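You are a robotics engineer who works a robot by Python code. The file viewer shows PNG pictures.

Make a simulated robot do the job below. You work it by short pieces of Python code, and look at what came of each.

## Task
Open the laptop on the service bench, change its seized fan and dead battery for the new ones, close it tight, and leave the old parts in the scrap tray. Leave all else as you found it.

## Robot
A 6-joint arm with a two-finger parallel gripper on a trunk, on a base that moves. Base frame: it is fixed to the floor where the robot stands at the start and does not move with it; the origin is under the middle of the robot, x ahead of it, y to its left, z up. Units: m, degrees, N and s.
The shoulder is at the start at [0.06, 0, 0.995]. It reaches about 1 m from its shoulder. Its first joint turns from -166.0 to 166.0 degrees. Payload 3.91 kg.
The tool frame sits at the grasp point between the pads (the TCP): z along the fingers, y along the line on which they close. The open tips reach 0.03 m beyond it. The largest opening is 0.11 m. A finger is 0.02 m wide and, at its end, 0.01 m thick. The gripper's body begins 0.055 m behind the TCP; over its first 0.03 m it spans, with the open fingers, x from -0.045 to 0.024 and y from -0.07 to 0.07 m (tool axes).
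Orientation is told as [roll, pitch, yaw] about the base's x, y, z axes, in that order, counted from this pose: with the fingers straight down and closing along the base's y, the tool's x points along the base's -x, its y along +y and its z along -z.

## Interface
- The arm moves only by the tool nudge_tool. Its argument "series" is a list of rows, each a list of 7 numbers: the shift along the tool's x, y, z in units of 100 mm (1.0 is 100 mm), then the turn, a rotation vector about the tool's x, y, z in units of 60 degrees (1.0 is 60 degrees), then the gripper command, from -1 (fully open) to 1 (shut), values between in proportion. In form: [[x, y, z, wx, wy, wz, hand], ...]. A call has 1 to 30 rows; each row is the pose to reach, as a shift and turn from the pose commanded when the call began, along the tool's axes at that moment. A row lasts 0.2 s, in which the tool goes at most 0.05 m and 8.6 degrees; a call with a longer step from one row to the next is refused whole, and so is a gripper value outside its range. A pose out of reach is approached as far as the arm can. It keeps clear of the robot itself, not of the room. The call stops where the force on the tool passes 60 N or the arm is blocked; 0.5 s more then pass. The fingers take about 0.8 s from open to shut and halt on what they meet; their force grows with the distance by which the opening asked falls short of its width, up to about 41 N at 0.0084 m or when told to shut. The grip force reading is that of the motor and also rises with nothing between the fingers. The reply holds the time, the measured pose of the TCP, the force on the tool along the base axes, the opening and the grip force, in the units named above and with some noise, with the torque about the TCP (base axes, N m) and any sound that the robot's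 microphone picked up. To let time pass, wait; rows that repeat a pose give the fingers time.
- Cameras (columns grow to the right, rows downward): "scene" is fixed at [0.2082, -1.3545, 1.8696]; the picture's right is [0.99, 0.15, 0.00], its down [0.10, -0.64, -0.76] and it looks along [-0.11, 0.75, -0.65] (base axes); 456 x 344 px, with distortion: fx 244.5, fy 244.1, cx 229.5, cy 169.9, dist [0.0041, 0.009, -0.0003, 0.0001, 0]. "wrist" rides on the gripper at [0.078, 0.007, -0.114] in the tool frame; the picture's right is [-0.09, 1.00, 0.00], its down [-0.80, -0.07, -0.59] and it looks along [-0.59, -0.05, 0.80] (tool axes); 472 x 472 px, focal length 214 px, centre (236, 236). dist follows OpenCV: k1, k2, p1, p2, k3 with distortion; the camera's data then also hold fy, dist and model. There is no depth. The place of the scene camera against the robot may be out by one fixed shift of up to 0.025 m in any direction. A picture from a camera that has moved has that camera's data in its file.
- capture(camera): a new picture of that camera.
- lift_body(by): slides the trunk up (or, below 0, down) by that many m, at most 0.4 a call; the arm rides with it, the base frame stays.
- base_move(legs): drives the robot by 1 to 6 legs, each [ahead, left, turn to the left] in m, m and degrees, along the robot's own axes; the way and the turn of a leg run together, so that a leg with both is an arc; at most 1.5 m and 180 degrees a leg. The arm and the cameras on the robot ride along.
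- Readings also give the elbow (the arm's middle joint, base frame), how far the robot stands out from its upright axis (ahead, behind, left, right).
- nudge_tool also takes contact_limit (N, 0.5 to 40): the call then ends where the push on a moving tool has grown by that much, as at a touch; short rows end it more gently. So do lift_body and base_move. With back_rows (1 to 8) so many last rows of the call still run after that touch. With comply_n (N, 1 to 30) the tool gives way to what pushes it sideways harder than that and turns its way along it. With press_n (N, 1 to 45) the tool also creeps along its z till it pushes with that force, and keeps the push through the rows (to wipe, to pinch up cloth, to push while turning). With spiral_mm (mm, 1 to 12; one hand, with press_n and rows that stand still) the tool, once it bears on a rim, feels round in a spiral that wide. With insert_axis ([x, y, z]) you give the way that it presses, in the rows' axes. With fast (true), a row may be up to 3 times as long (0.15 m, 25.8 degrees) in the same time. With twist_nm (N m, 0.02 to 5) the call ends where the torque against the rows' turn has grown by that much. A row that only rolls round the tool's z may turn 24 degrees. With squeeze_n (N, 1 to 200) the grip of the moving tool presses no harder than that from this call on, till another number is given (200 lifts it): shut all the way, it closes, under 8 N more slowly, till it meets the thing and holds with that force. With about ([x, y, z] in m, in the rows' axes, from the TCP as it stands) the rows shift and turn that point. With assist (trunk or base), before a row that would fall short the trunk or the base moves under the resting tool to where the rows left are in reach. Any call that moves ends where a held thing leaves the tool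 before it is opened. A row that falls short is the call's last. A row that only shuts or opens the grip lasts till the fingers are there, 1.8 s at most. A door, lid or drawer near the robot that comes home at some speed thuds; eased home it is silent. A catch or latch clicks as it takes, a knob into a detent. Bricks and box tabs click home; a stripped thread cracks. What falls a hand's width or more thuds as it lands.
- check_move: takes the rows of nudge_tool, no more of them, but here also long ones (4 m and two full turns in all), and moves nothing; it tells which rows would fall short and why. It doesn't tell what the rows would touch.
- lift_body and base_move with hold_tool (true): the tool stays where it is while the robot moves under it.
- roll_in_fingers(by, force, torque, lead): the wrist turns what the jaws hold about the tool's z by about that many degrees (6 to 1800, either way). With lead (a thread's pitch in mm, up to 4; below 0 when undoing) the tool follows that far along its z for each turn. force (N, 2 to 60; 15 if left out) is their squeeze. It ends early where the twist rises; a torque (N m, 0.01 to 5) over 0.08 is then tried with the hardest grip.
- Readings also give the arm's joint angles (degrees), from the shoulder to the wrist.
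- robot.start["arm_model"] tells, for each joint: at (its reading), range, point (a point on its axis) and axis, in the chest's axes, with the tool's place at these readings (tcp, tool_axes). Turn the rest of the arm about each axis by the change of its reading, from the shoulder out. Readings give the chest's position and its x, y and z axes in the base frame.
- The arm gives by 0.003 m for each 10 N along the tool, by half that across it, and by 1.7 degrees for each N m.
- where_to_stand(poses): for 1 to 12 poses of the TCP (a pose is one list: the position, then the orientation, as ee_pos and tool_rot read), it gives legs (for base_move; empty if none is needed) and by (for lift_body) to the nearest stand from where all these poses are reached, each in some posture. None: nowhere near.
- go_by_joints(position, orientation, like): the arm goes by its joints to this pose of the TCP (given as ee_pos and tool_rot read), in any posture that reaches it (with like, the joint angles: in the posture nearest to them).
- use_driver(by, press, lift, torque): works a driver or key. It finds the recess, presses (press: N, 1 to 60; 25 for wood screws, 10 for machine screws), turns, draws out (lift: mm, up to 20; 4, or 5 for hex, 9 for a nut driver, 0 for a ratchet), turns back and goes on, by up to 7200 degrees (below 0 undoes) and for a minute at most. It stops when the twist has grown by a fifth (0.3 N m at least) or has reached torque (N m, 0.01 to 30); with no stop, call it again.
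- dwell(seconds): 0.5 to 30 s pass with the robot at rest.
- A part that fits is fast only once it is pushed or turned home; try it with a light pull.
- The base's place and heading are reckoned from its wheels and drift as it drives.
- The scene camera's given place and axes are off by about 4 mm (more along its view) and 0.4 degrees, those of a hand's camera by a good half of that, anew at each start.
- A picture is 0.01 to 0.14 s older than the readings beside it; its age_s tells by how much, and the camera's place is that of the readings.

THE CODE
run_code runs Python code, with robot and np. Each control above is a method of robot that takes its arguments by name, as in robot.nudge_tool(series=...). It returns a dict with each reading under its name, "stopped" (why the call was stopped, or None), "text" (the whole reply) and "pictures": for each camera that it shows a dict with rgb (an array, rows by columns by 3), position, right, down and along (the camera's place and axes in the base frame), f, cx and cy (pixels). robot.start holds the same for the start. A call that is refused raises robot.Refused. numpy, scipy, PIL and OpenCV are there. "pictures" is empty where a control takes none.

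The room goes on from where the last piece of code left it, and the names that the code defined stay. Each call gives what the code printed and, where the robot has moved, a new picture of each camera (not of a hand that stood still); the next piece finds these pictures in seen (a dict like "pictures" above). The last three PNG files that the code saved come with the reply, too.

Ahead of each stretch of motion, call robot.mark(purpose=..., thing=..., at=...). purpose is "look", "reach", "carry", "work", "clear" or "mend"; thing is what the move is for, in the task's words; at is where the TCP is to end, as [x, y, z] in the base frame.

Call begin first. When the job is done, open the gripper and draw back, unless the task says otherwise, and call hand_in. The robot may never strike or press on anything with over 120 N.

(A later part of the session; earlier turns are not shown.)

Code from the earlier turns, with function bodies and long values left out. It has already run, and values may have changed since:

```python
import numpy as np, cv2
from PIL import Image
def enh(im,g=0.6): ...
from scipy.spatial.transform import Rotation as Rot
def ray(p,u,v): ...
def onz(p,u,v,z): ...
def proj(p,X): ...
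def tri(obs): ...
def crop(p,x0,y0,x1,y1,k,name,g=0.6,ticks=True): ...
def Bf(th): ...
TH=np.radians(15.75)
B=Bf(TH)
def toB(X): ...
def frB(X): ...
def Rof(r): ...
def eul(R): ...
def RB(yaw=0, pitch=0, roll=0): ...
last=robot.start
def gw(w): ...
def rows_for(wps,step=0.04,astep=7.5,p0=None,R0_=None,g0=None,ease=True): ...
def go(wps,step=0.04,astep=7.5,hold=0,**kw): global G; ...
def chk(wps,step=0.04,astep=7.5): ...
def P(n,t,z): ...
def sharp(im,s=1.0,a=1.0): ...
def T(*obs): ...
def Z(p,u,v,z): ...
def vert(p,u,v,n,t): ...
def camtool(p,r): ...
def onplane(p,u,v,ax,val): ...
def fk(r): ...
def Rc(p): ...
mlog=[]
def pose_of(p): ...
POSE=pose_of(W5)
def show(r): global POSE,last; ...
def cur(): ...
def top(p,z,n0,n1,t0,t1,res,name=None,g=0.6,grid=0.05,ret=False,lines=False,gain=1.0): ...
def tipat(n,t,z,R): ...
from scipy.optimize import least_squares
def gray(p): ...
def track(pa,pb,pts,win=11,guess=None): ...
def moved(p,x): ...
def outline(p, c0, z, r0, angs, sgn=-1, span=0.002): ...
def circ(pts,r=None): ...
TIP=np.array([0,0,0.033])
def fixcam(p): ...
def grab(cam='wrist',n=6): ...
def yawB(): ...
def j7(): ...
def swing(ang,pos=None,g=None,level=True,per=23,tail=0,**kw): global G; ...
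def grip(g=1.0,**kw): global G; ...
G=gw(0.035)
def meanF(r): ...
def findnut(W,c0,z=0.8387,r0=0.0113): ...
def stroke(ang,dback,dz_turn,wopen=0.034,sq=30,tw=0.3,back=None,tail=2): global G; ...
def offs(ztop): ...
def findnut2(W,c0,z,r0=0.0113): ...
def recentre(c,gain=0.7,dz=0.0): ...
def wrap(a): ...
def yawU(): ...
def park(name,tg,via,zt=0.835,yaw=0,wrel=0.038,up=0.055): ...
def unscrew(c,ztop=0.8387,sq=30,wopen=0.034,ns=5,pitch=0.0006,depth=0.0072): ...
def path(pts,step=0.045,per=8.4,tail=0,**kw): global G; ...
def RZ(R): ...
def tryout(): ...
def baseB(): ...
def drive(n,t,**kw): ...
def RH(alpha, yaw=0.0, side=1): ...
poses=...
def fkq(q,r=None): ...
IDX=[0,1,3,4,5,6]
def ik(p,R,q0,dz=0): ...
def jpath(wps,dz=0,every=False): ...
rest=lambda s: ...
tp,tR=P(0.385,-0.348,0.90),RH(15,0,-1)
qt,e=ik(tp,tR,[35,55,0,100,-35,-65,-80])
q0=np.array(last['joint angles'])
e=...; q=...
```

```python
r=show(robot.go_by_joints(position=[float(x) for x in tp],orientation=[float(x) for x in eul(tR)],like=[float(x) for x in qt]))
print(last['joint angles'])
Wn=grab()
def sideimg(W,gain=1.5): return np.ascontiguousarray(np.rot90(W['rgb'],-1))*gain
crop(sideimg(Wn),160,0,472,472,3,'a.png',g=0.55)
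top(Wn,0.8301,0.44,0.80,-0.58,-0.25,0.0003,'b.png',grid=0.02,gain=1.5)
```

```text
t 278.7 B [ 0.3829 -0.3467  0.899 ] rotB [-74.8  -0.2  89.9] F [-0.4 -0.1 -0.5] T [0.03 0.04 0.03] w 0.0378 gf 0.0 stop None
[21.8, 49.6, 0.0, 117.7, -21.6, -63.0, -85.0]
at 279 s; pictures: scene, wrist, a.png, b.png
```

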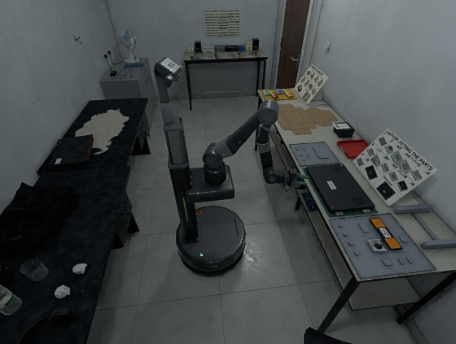

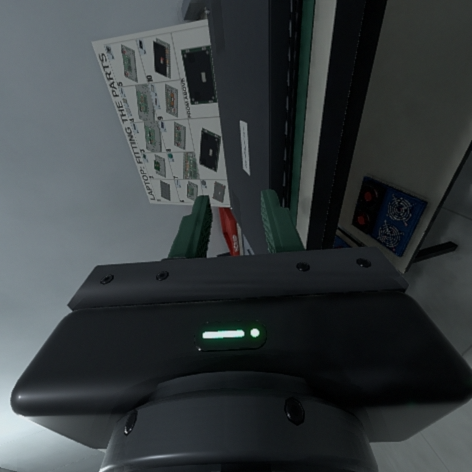

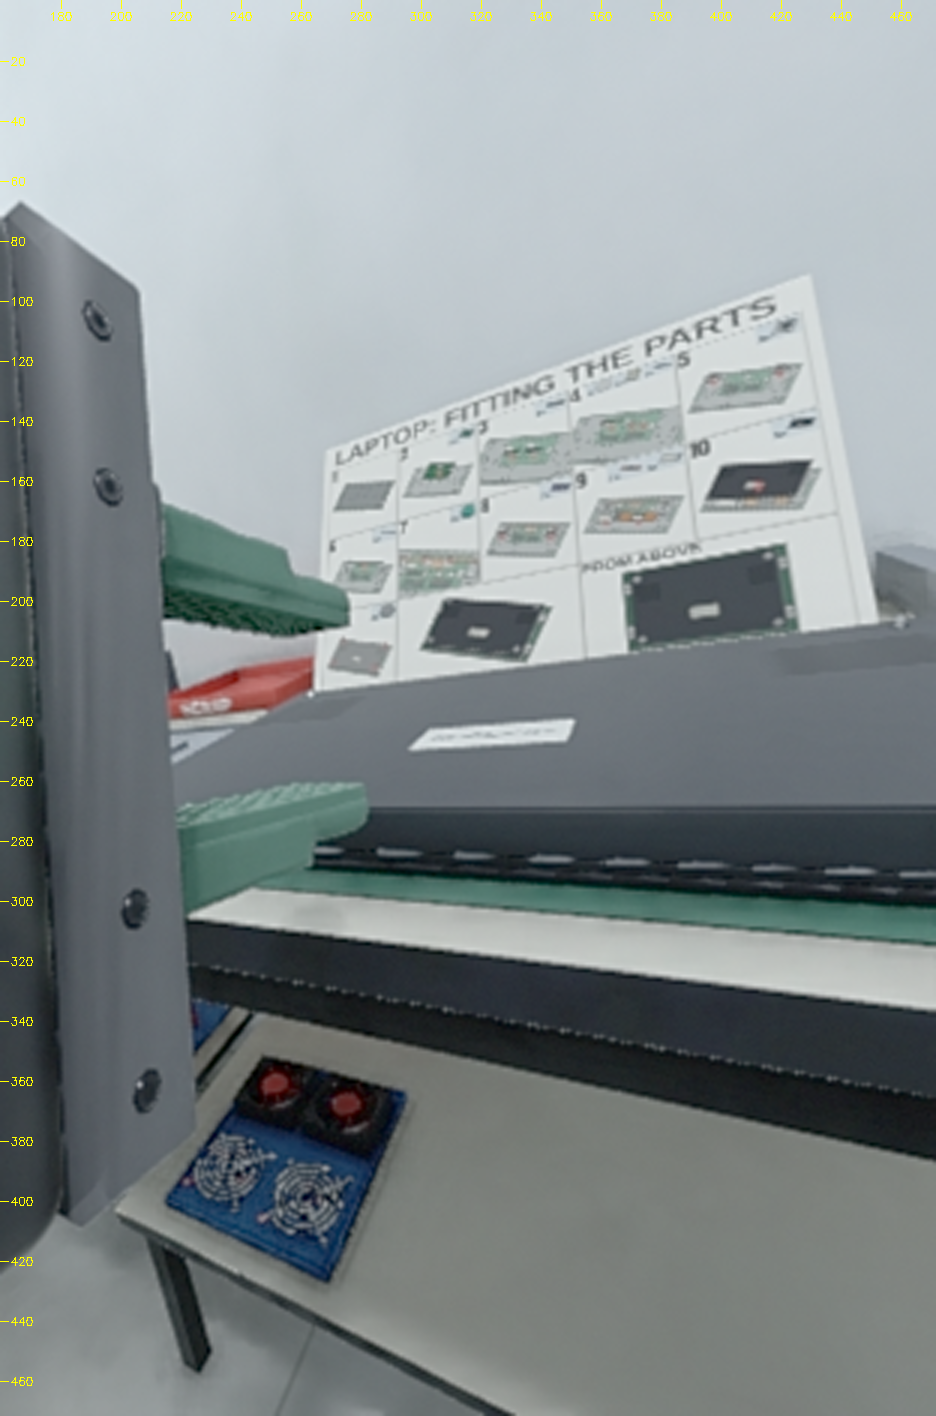

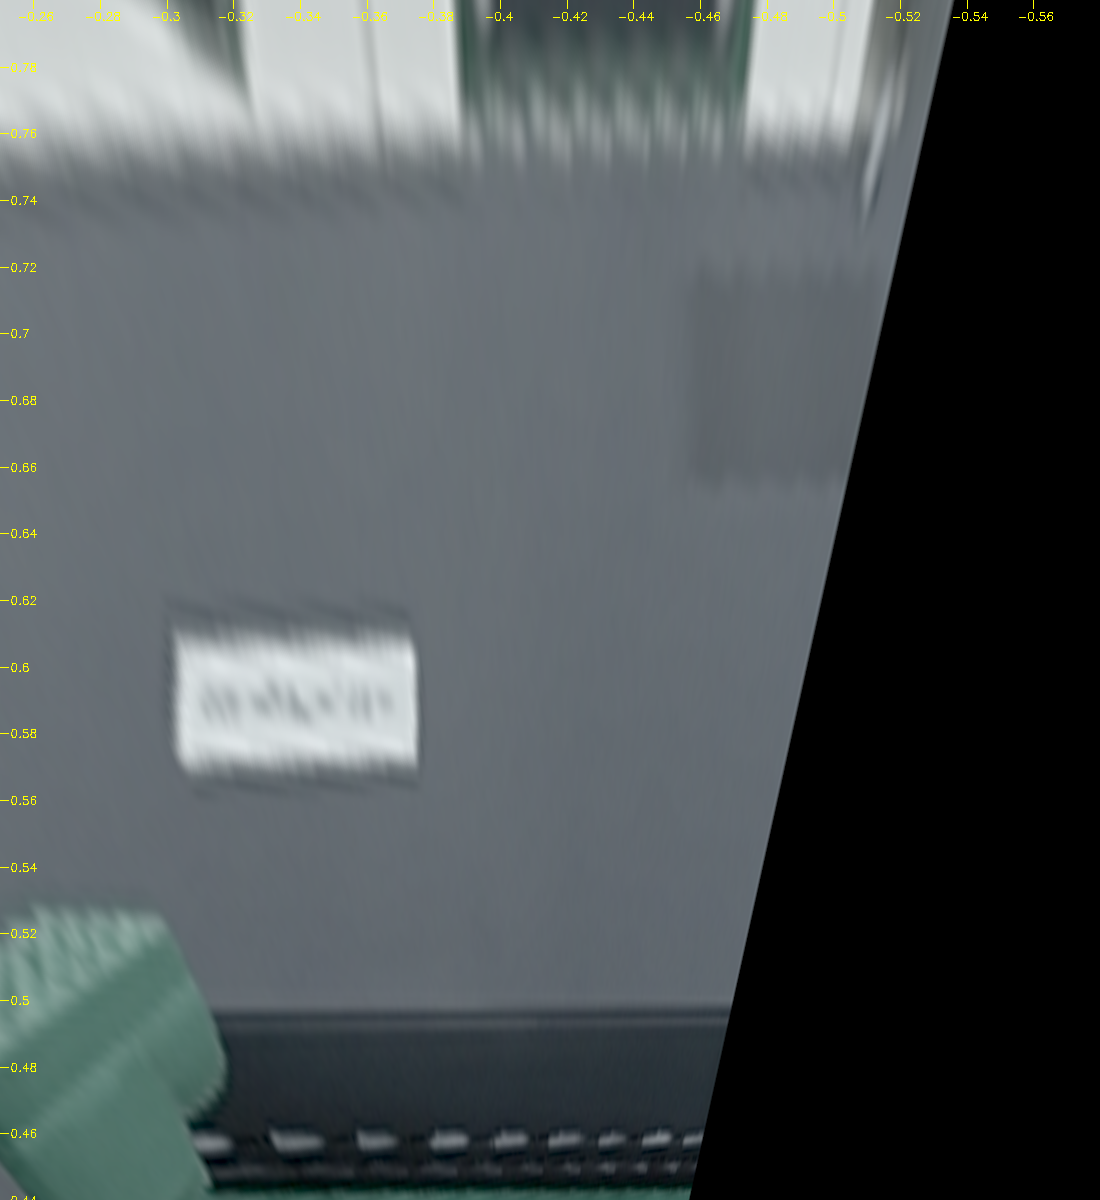

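```python
def show(r):
    global last,POSE
    last=r
    p=robot.capture(camera='wrist')['pictures']['wrist']; POSE=pose_of(p)
    R=POSE[1]; mlog.append(R.T@(p['position']-np.array(r['ee_pos'])))
    Q=B.T@R
    if Q[2,2]<-0.75: o='rotB %s'%np.round(eul(Q),1).tolist()
    else: o='tip %s alpha %.1f yaw %.1f roll %.1f'%(np.round(toB(POSE[0]+R@TIP),4),np.degrees(np.arcsin(-Q[2,2])),np.degrees(np.arctan2(Q[1,2],Q[0,2])),np.degrees(np.arcsin(Q[2,0])))
    print('t',r['time_s'],'B',np.round(toB(POSE[0]),4),o,'F',np.round(meanF(r),1),'T',np.round(toB(r['ft_torque']),2),'w',r['grip_width'],'gf',r['gripper_force'],'stop',(r['stopped'] or '')[:60])
    extra=[l for l in r['text'].split('\n') if not any(l.startswith(k) for k in ('time_s','ee_pos','tool_rot','contact_force','ft_torque','grip_width','gripper_force','joint angles','elbow','trunk travel','robot x','stands out','chest','joints allow','mean force','stopped in row'))]
    if extra: print('   ',extra)
    return r
def front(p,n,t0,t1,z0,z1,res,name=None,gain=1.5,g=0.55,grid=0.005,ret=False):
    zs=z1-res*np.arange(int(round((z1-z0)/res))); ts=t1-res*np.arange(int(round((t1-t0)/res)))
    T_,Z_=np.meshgrid(ts,zs); X=np.stack([np.full_like(T_,n),T_,Z_],-1)@B.T
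    uv=(proj(p,X)-0.5).astype(np.float32)
    im=cv2.remap(np.asarray(p['rgb'],np.float32),uv[...,0],uv[...,1],cv2.INTER_CUBIC)*gain
    c=np.ascontiguousarray((255*(np.clip(im,0,255)/255.)**g).astype(np.uint8))
    for t in np.arange(np.ceil(t0/grid/2)*grid*2,t1,grid*2):
        x=int(round((t1-t)/res)); cv2.line(c,(x,0),(x,8),(255,255,0),1); cv2.putText(c,'%g'%round(t,4),(x-16,20),0,.38,(255,255,0),1)
    for z in np.arange(np.ceil(z0/grid)*grid,z1,grid):
        y=int(round((z1-z)/res)); cv2.line(c,(0,y),(8,y),(255,255,0),1);cv2.line(c,(c.shape[1]-8,y),(c.shape[1],y),(255,255,0),1); cv2.putText(c,'%g'%round(z,4),(10,y+4),0,.38,(255,255,0),1)
    if name: Image.fromarray(c).save(name)
    if ret: return c
TC=-0.339; YW=0.6
R=RH(6,YW,-1)
r=go([(tipat(0.46,TC,0.835,R),R,1.0),(tipat(0.487,TC,0.823,R),R,None,0.015)],hold=1,squeeze_n=15)
Wo=grab()
crop(sideimg(Wo),190,150,400,330,6,'a.png',g=0.55)
front(Wo,0.498,-0.45,-0.31,0.78,0.85,0.0001,'b.png')
front(Wn,0.498,-0.45,-0.31,0.78,0.85,0.0001,'c.png')
```

```text
t 280.2 B [ 0.4561 -0.3405  0.826 ] tip [ 0.489  -0.34    0.8226] alpha 5.9 yaw 0.9 roll -0.1 F [-0.4 -0.2  0.1] T [0.04 0.03 0.02] w 0.0194 gf 0.1 stop
at 281 s; pictures: scene, wrist, a.png, b.png, c.png
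```

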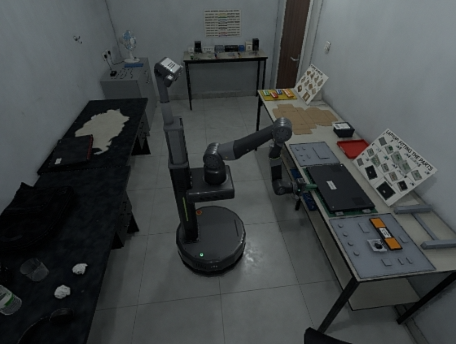

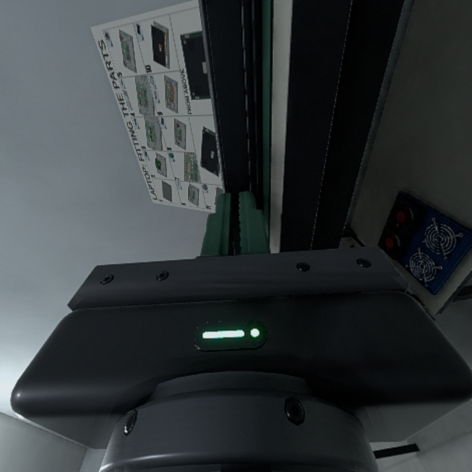

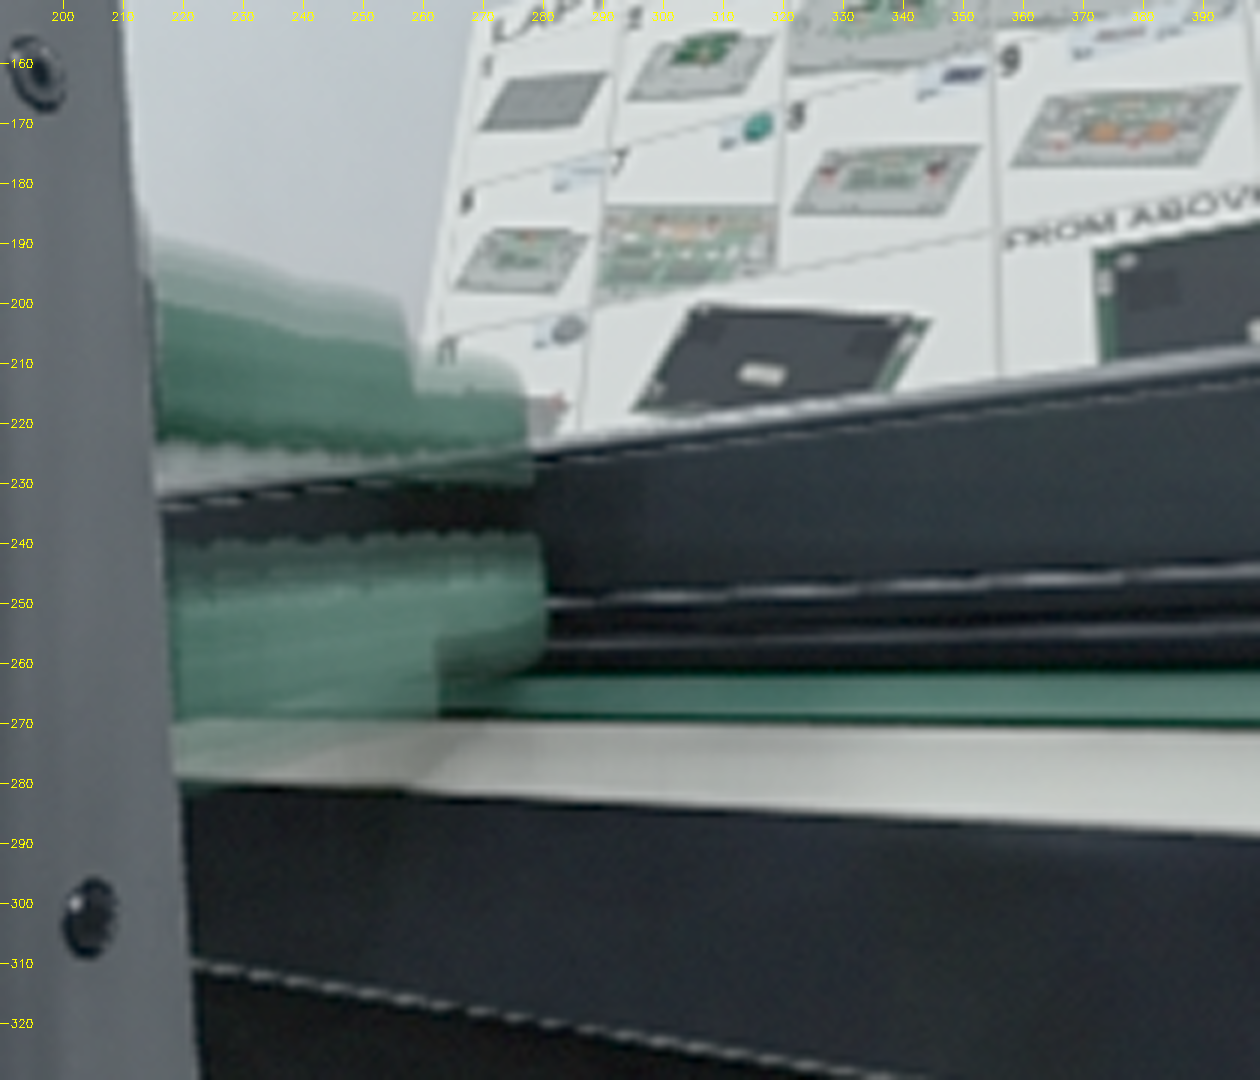

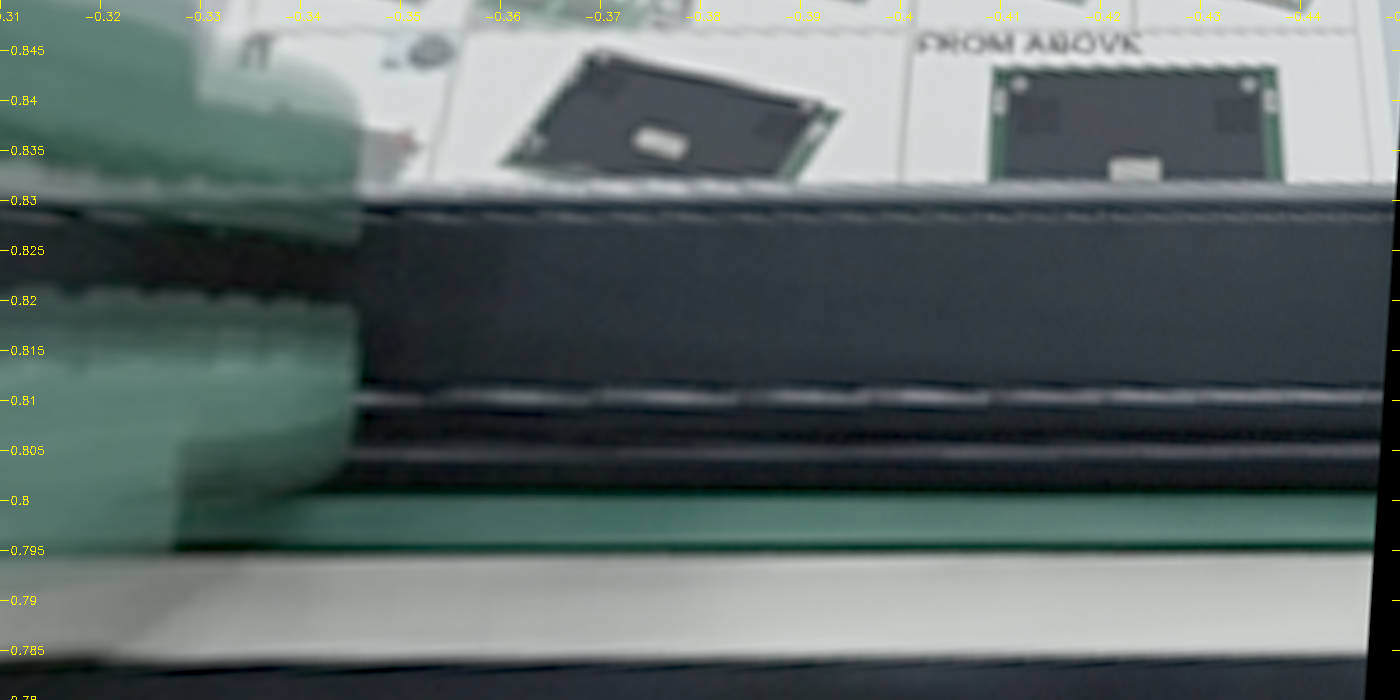

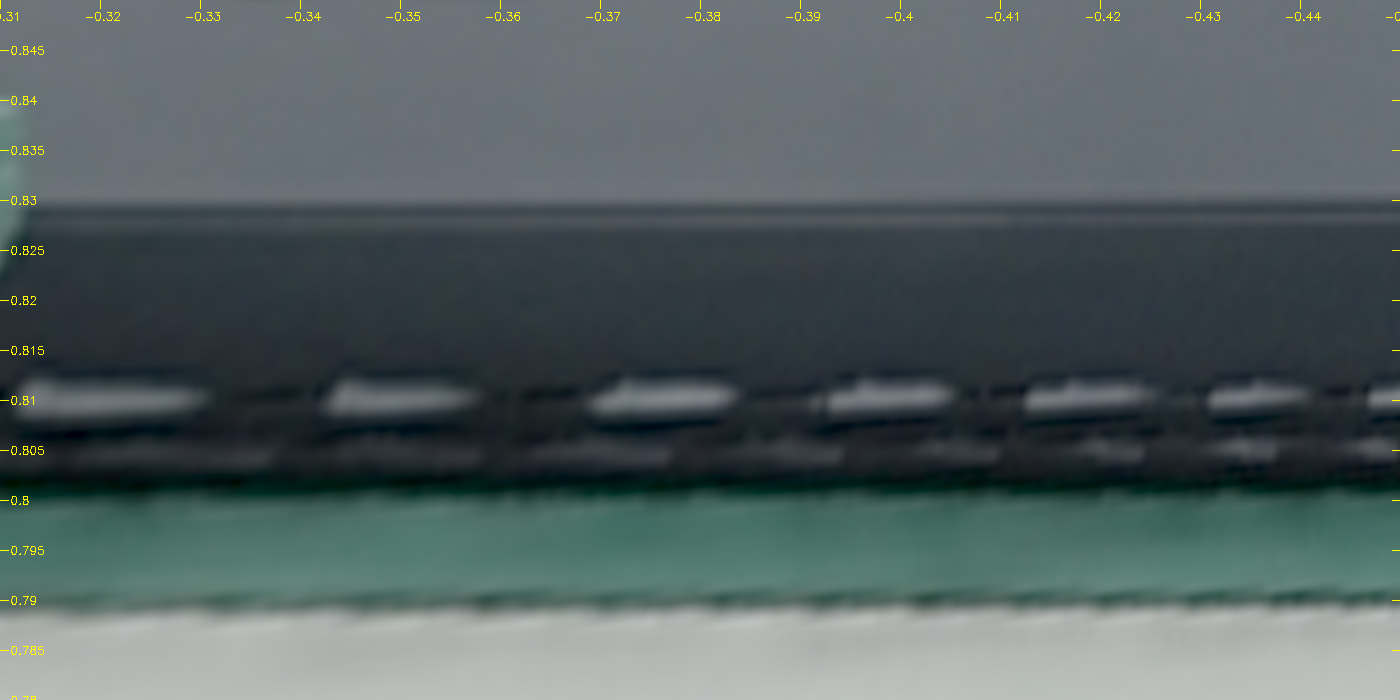

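```python
def relrows(steps,pivot=TIP,g0=None):
    """steps: cumulative (dn,dt,dz,dalpha[,grip]) of the pivot point from the commanded pose"""
    p0,R=cur(); g=G if g0 is None else g0; rows=[]; pivot=np.asarray(pivot,float)
    ax=frB([0,1,0])
    for s in steps:
        if len(s)>4 and s[4] is not None: g=s[4]
        Q=Rot.from_rotvec(ax*np.radians(s[3])).as_matrix()@R
        d=R@pivot+frB(s[:3])-Q@pivot
        rows.append([float(x) for x in (*(R.T@d*10),*np.degrees(Rot.from_matrix(R.T@Q).as_rotvec())/60,g)])
    return rows,g
def rel(steps,pivot=TIP,hold=0,**kw):
    global G
    rows,g=relrows(steps,pivot); rows+=[rows[-1]]*hold
    r=robot.nudge_tool(series=rows,**kw); G=g; return show(r)
def lin(a,b,n): 
    a=np.array(a,float);b=np.array(b,float); return [tuple(a+(b-a)*i/n) for i in range(1,n+1)]
robot.mark(purpose='work',thing='front edge of the laptop cover',at=list(P(0.468,TC,0.85)))
r=rel(lin((0,0,0,0),(0.018,0,0,0),6),contact_limit=4)
if r['stopped']:
    r=rel(lin((0,0,0,0),(0.003,0,0,0),2),hold=3)
Wp=grab()
crop(sideimg(Wp),190,150,400,330,6,'a.png',g=0.55)
```

```text
t 282.5 B [ 0.4629 -0.3405  0.8259] tip [ 0.4958 -0.34    0.8225] alpha 5.9 yaw 0.9 roll 0.2 F [-0.7  0.8 -0.6] T [0.01 0.02 0.01] w 0.0002 gf 13.8 stop stopped in row 5: the force on the tool changed by as much a
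t 283.5 B [ 0.4624 -0.34    0.8274] tip [ 0.4952 -0.3396  0.8242] alpha 5.6 yaw 0.8 roll 0.2 F [-8.9  1.4  2.4] T [-0.04 -0.09 -0.04] w 0.0002 gf 13.0 stop
at 284 s; pictures: scene, wrist, a.png
```

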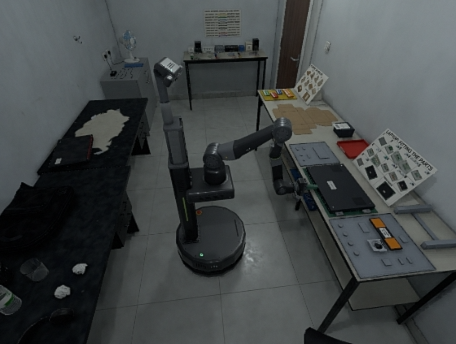

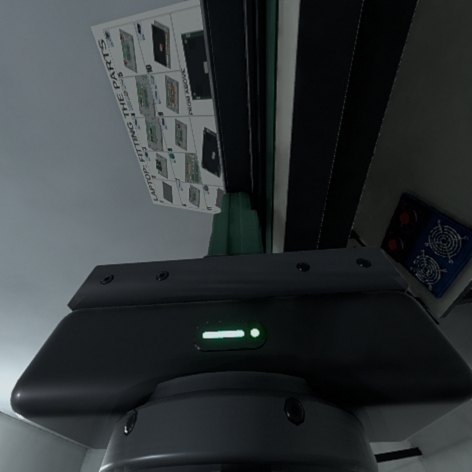

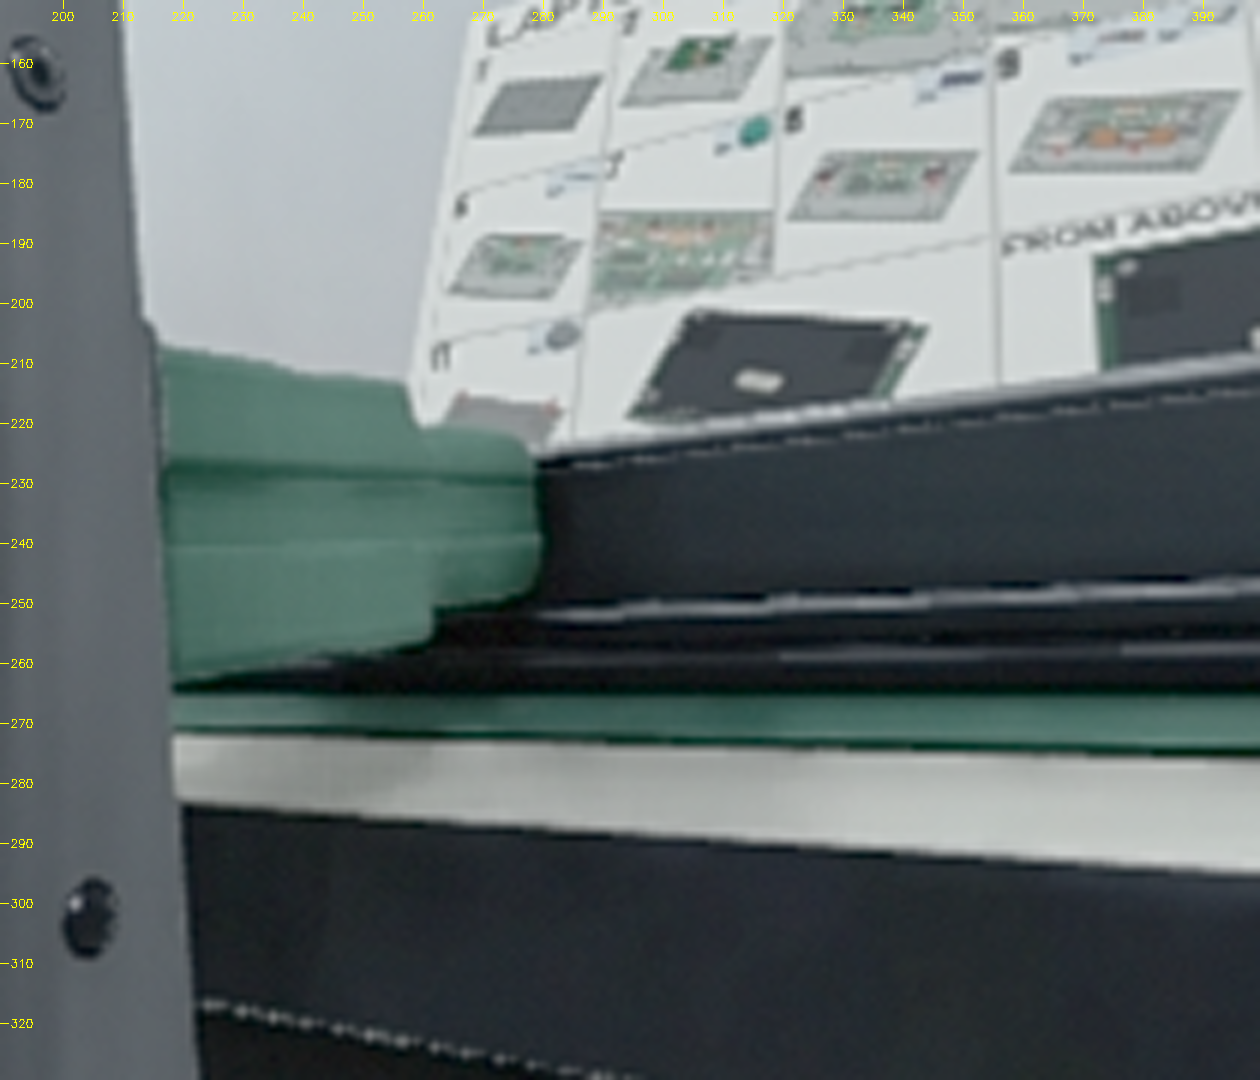

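```python
r=rel(lin((0,0,0,0),(0.0005,0,0.007,1.5),4),hold=3)
Wq=grab()
crop(sideimg(Wq),190,170,400,310,6,'a.png',g=0.55)
front(Wq,0.497,-0.45,-0.31,0.79,0.86,0.0001,'b.png')
```

```text
t 285.0 B [ 0.4635 -0.3405  0.8321] tip [ 0.4963 -0.3401  0.8278] alpha 7.6 yaw 0.6 roll -0.2 F [-9.9 -0.1 -3.7] T [-0.03  0.13 -0.02] w 0.0002 gf 14.0 stop
at 285 s; pictures: scene, wrist, a.png, b.png
```

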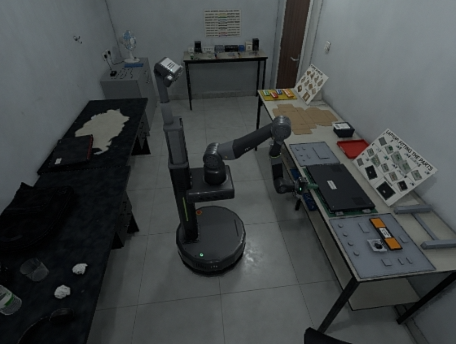

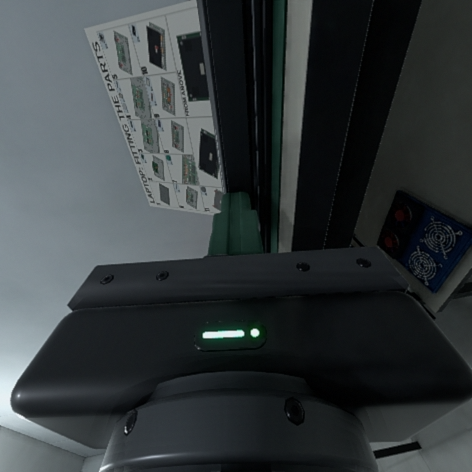

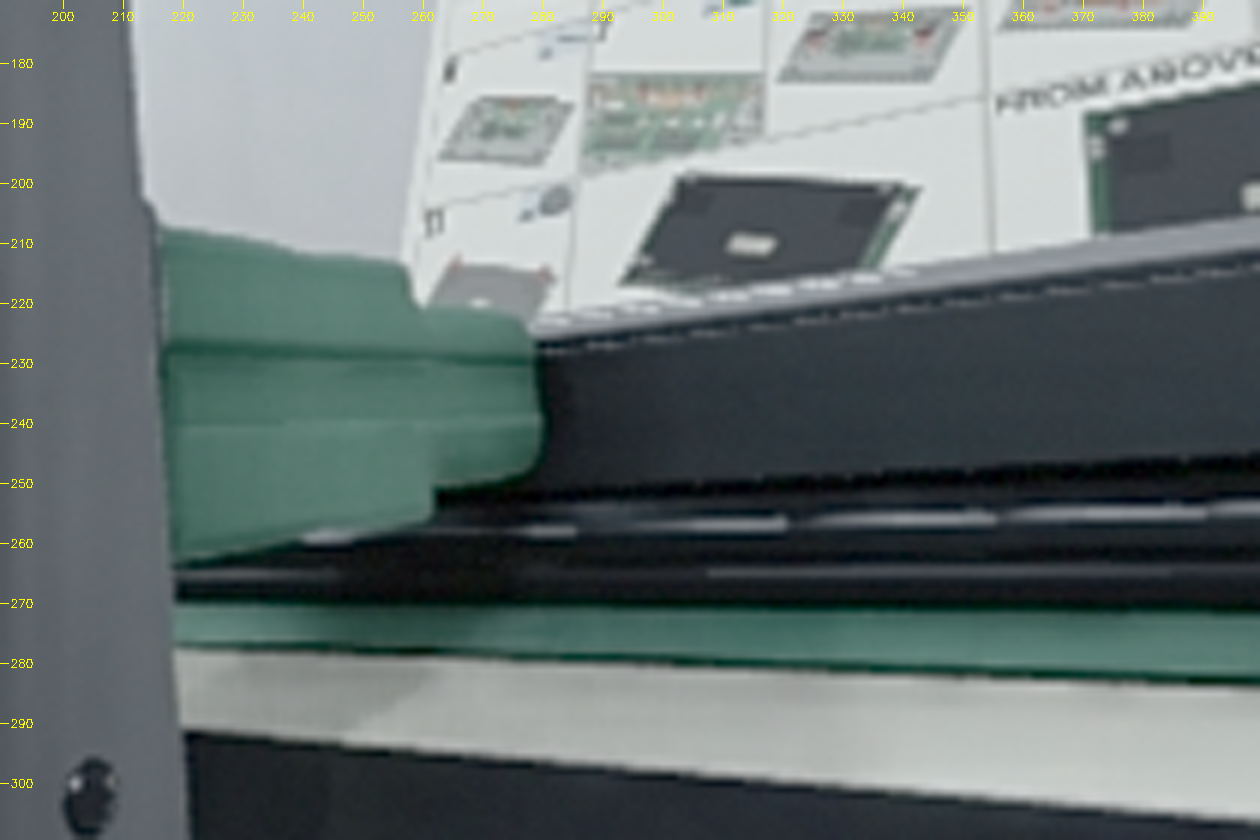

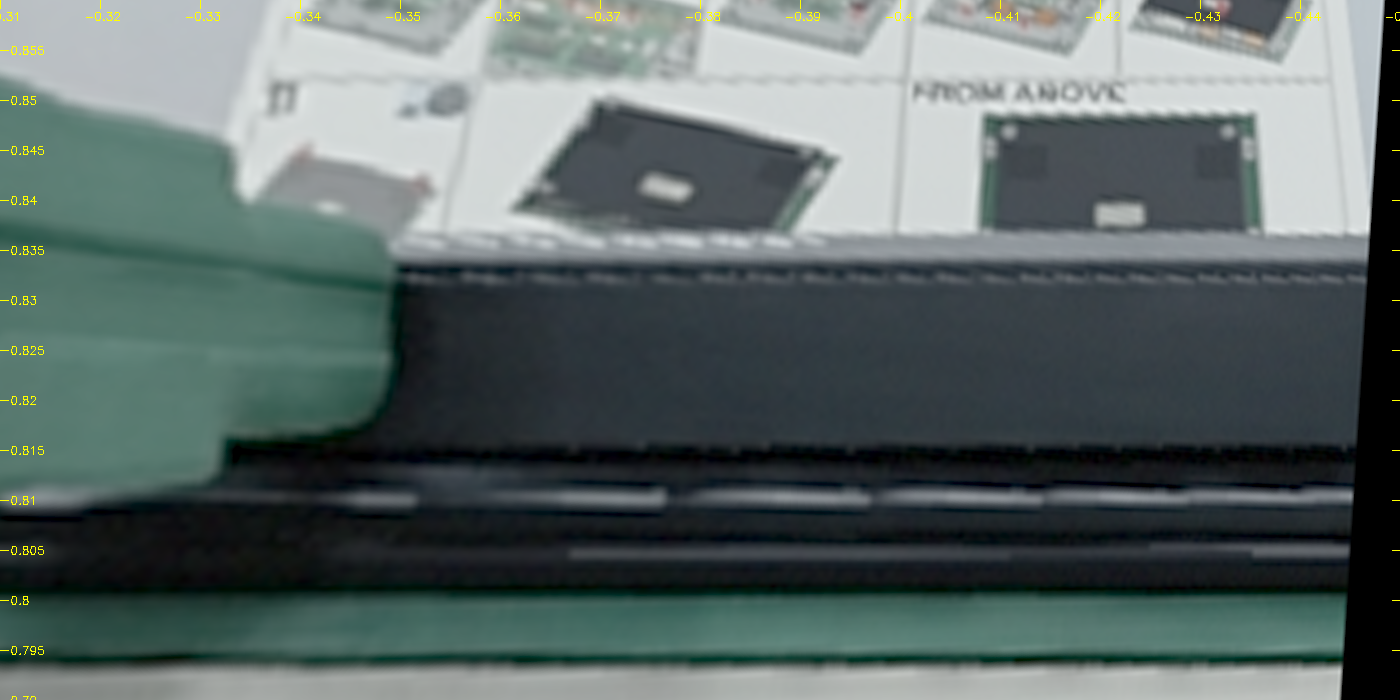

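```python
r=rel(lin((0,0,0,0),(0.001,0,0.019,4.0),8),hold=3)
Wr=grab()
crop(sideimg(Wr),190,170,400,330,6,'a.png',g=0.55)
front(Wr,0.497,-0.45,-0.31,0.795,0.87,0.0001,'b.png')
```

```text
t 287.3 B [ 0.4637 -0.3402  0.8554] tip [ 0.4961 -0.34    0.8489] alpha 11.4 yaw 0.4 roll 0.0 F [-9.3 -1.7 -0.4] T [-0.02  0.04  0.01] w 0.0002 gf 13.7 stop
at 287 s; pictures: scene, wrist, a.png, b.png
```

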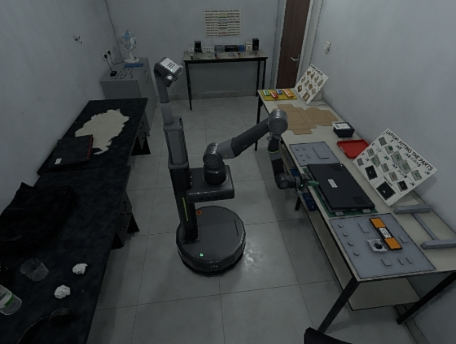

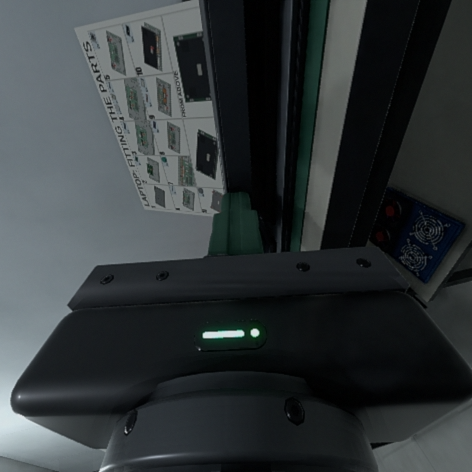

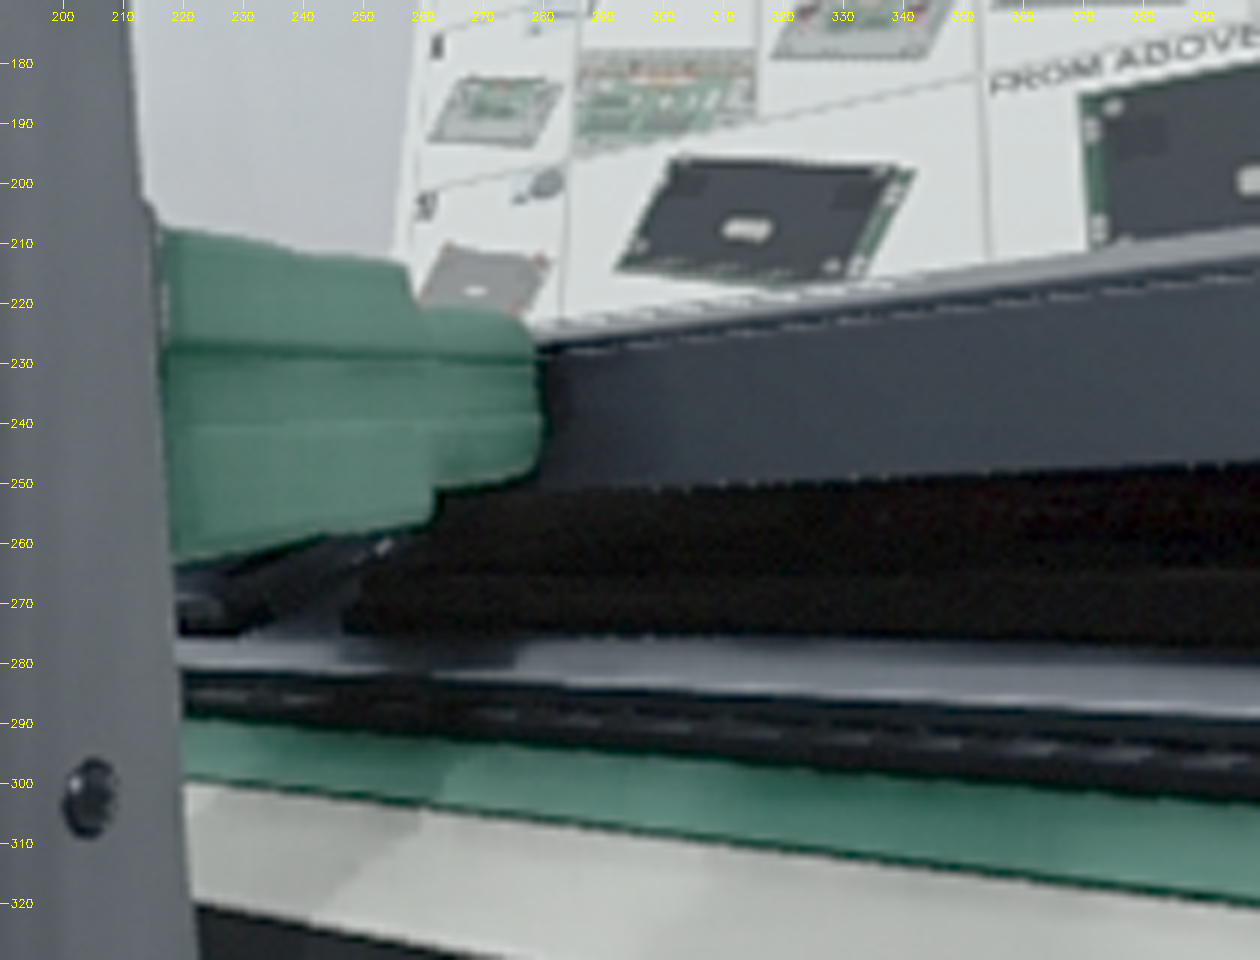

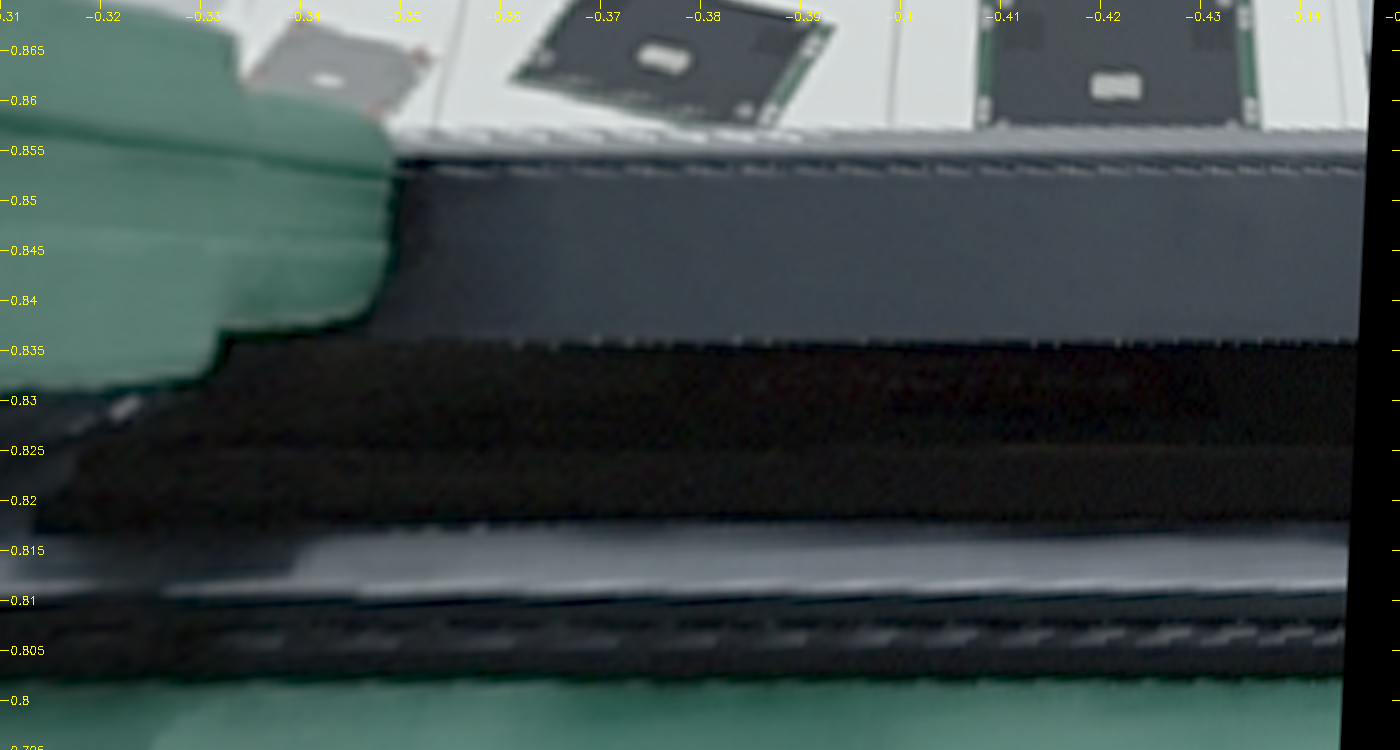

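```python
st=[(-0.00025*i,0,0,0,gw(0.0045*i)) for i in range(1,5)]
r=rel(st,hold=3)
print(meanF(r))
if meanF(r)[0]<-6:
    PU=np.array([0,-r['grip_width']/2,0.031])
    r=rel(lin((0,0,0,0),(0.0003,0,0,-12),6),pivot=PU,hold=3)
Ws_=grab()
crop(sideimg(Ws_),190,170,400,330,6,'a.png',g=0.55)
front(Ws_,0.498,-0.45,-0.31,0.795,0.88,0.0001,'b.png')
```

```text
t 289.8 B [ 0.4669 -0.3395  0.8559] tip [ 0.4992 -0.3392  0.8495] alpha 11.3 yaw 0.5 roll -0.1 F [ 0.3 -0.9  2.7] T [-0.02 -0.06  0.  ] w 0.018 gf 0.1 stop 
[ 0.2848057  -0.94270128  2.71      ]
at 290 s; pictures: scene, wrist, a.png, b.png
```

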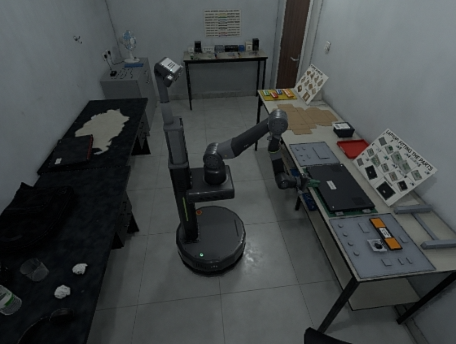

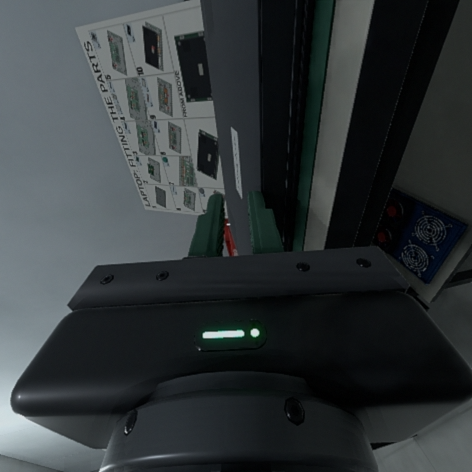

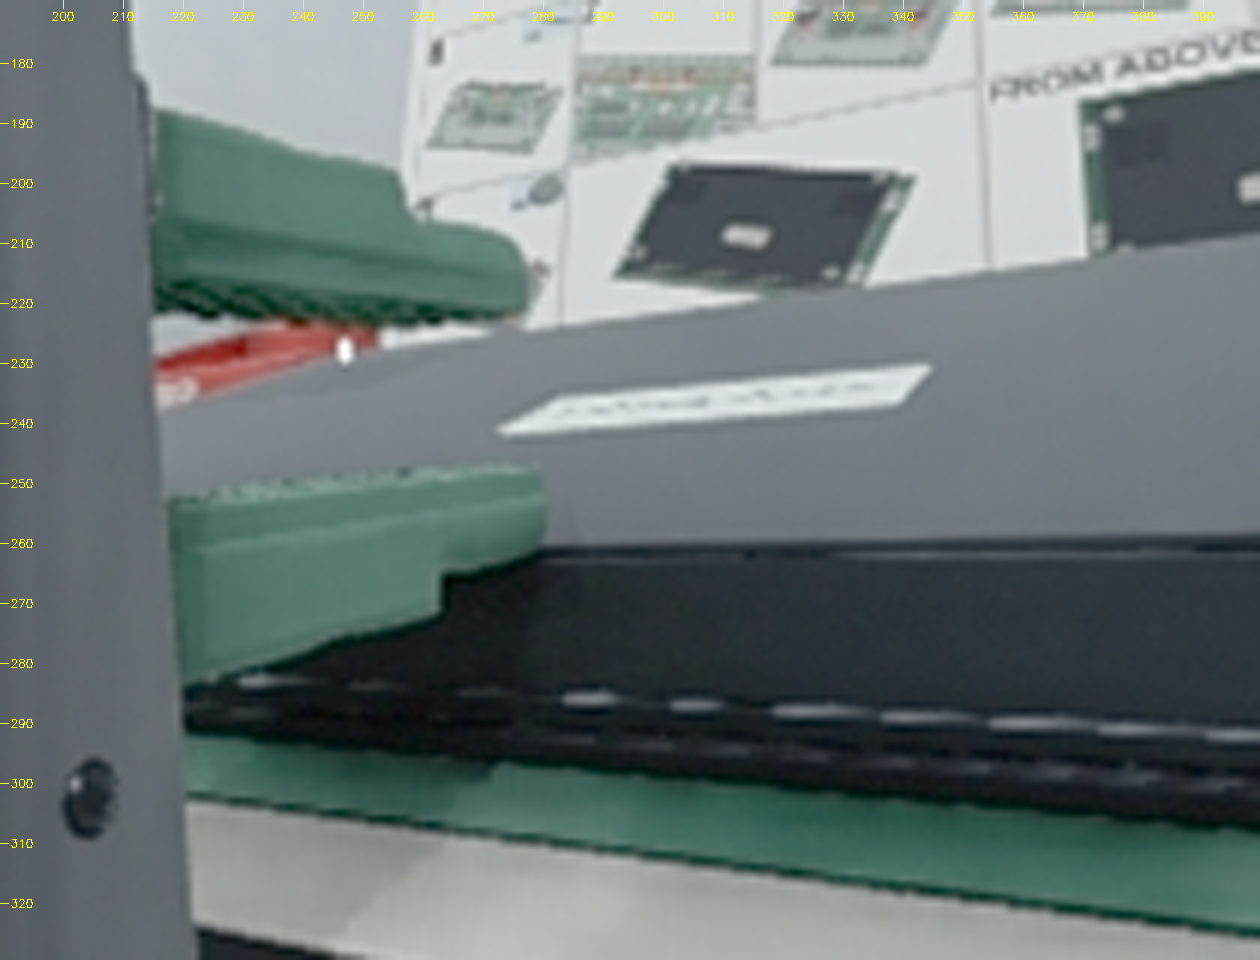

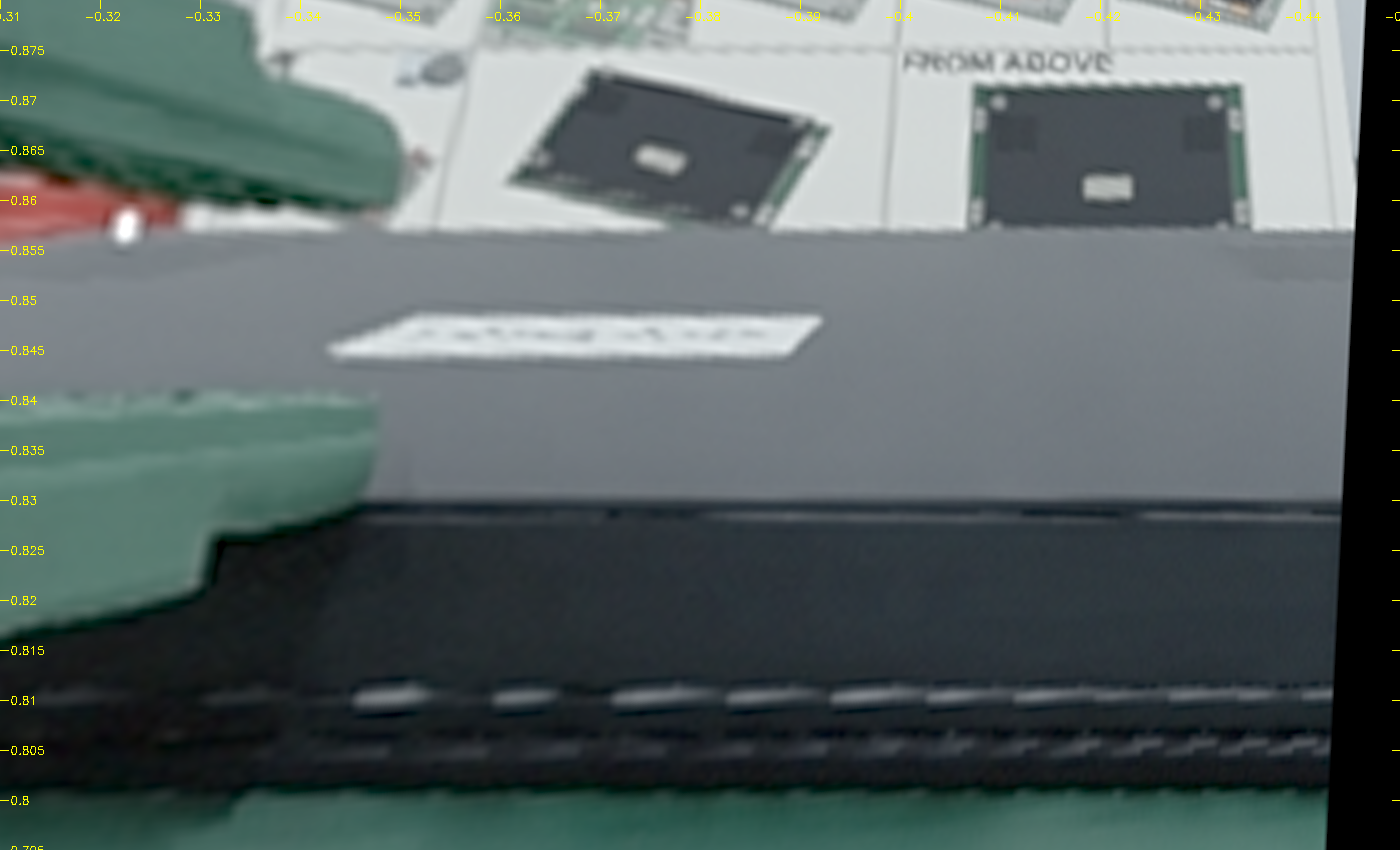

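```python
robot.mark(purpose='mend',thing='front edge of the laptop cover',at=list(P(0.463,TC,0.826)))
R=RH(15,YW,-1); R1=cur()[1]
r=go([(tipat(0.488,TC,0.851,R1),R1,gw(0.005),0.012),(tipat(0.486,TC,0.818,R),R,None,0.012)],hold=1)
r=rel(lin((0,0,0,0),(0.015,0,0,0),5),contact_limit=4)
if r['stopped']:
    r=rel(lin((0,0,0,0),(0.0035,0,0,0),2),hold=3)
Wp=grab()
crop(sideimg(Wp),190,170,400,310,6,'a.png',g=0.55)
front(Wp,0.497,-0.45,-0.31,0.79,0.86,0.0001,'b.png')
```

```text
t 292.0 B [ 0.4516 -0.3399  0.8271] tip [ 0.4834 -0.3394  0.8184] alpha 15.2 yaw 0.9 roll 0.0 F [ 0.3 -0.1  0. ] T [0.   0.   0.01] w 0.0049 gf 0.3 stop 
t 293.4 B [ 0.4614 -0.3392  0.8249] tip [ 0.4932 -0.3387  0.8162] alpha 15.3 yaw 1.0 roll 0.0 F [-1.  -0.6 -0.9] T [-0.03 -0.01 -0.01] w 0.0048 gf 0.1 stop stopped in row 4: the force on the tool changed by as much a
t 294.5 B [ 0.4618 -0.3394  0.825 ] tip [ 0.4937 -0.3389  0.8163] alpha 15.3 yaw 0.9 roll 0.0 F [-6.5 -1.  -0.2] T [-0.04  0.01 -0.07] w 0.0047 gf 0.1 stop
at 295 s; pictures: scene, wrist, a.png, b.png
```

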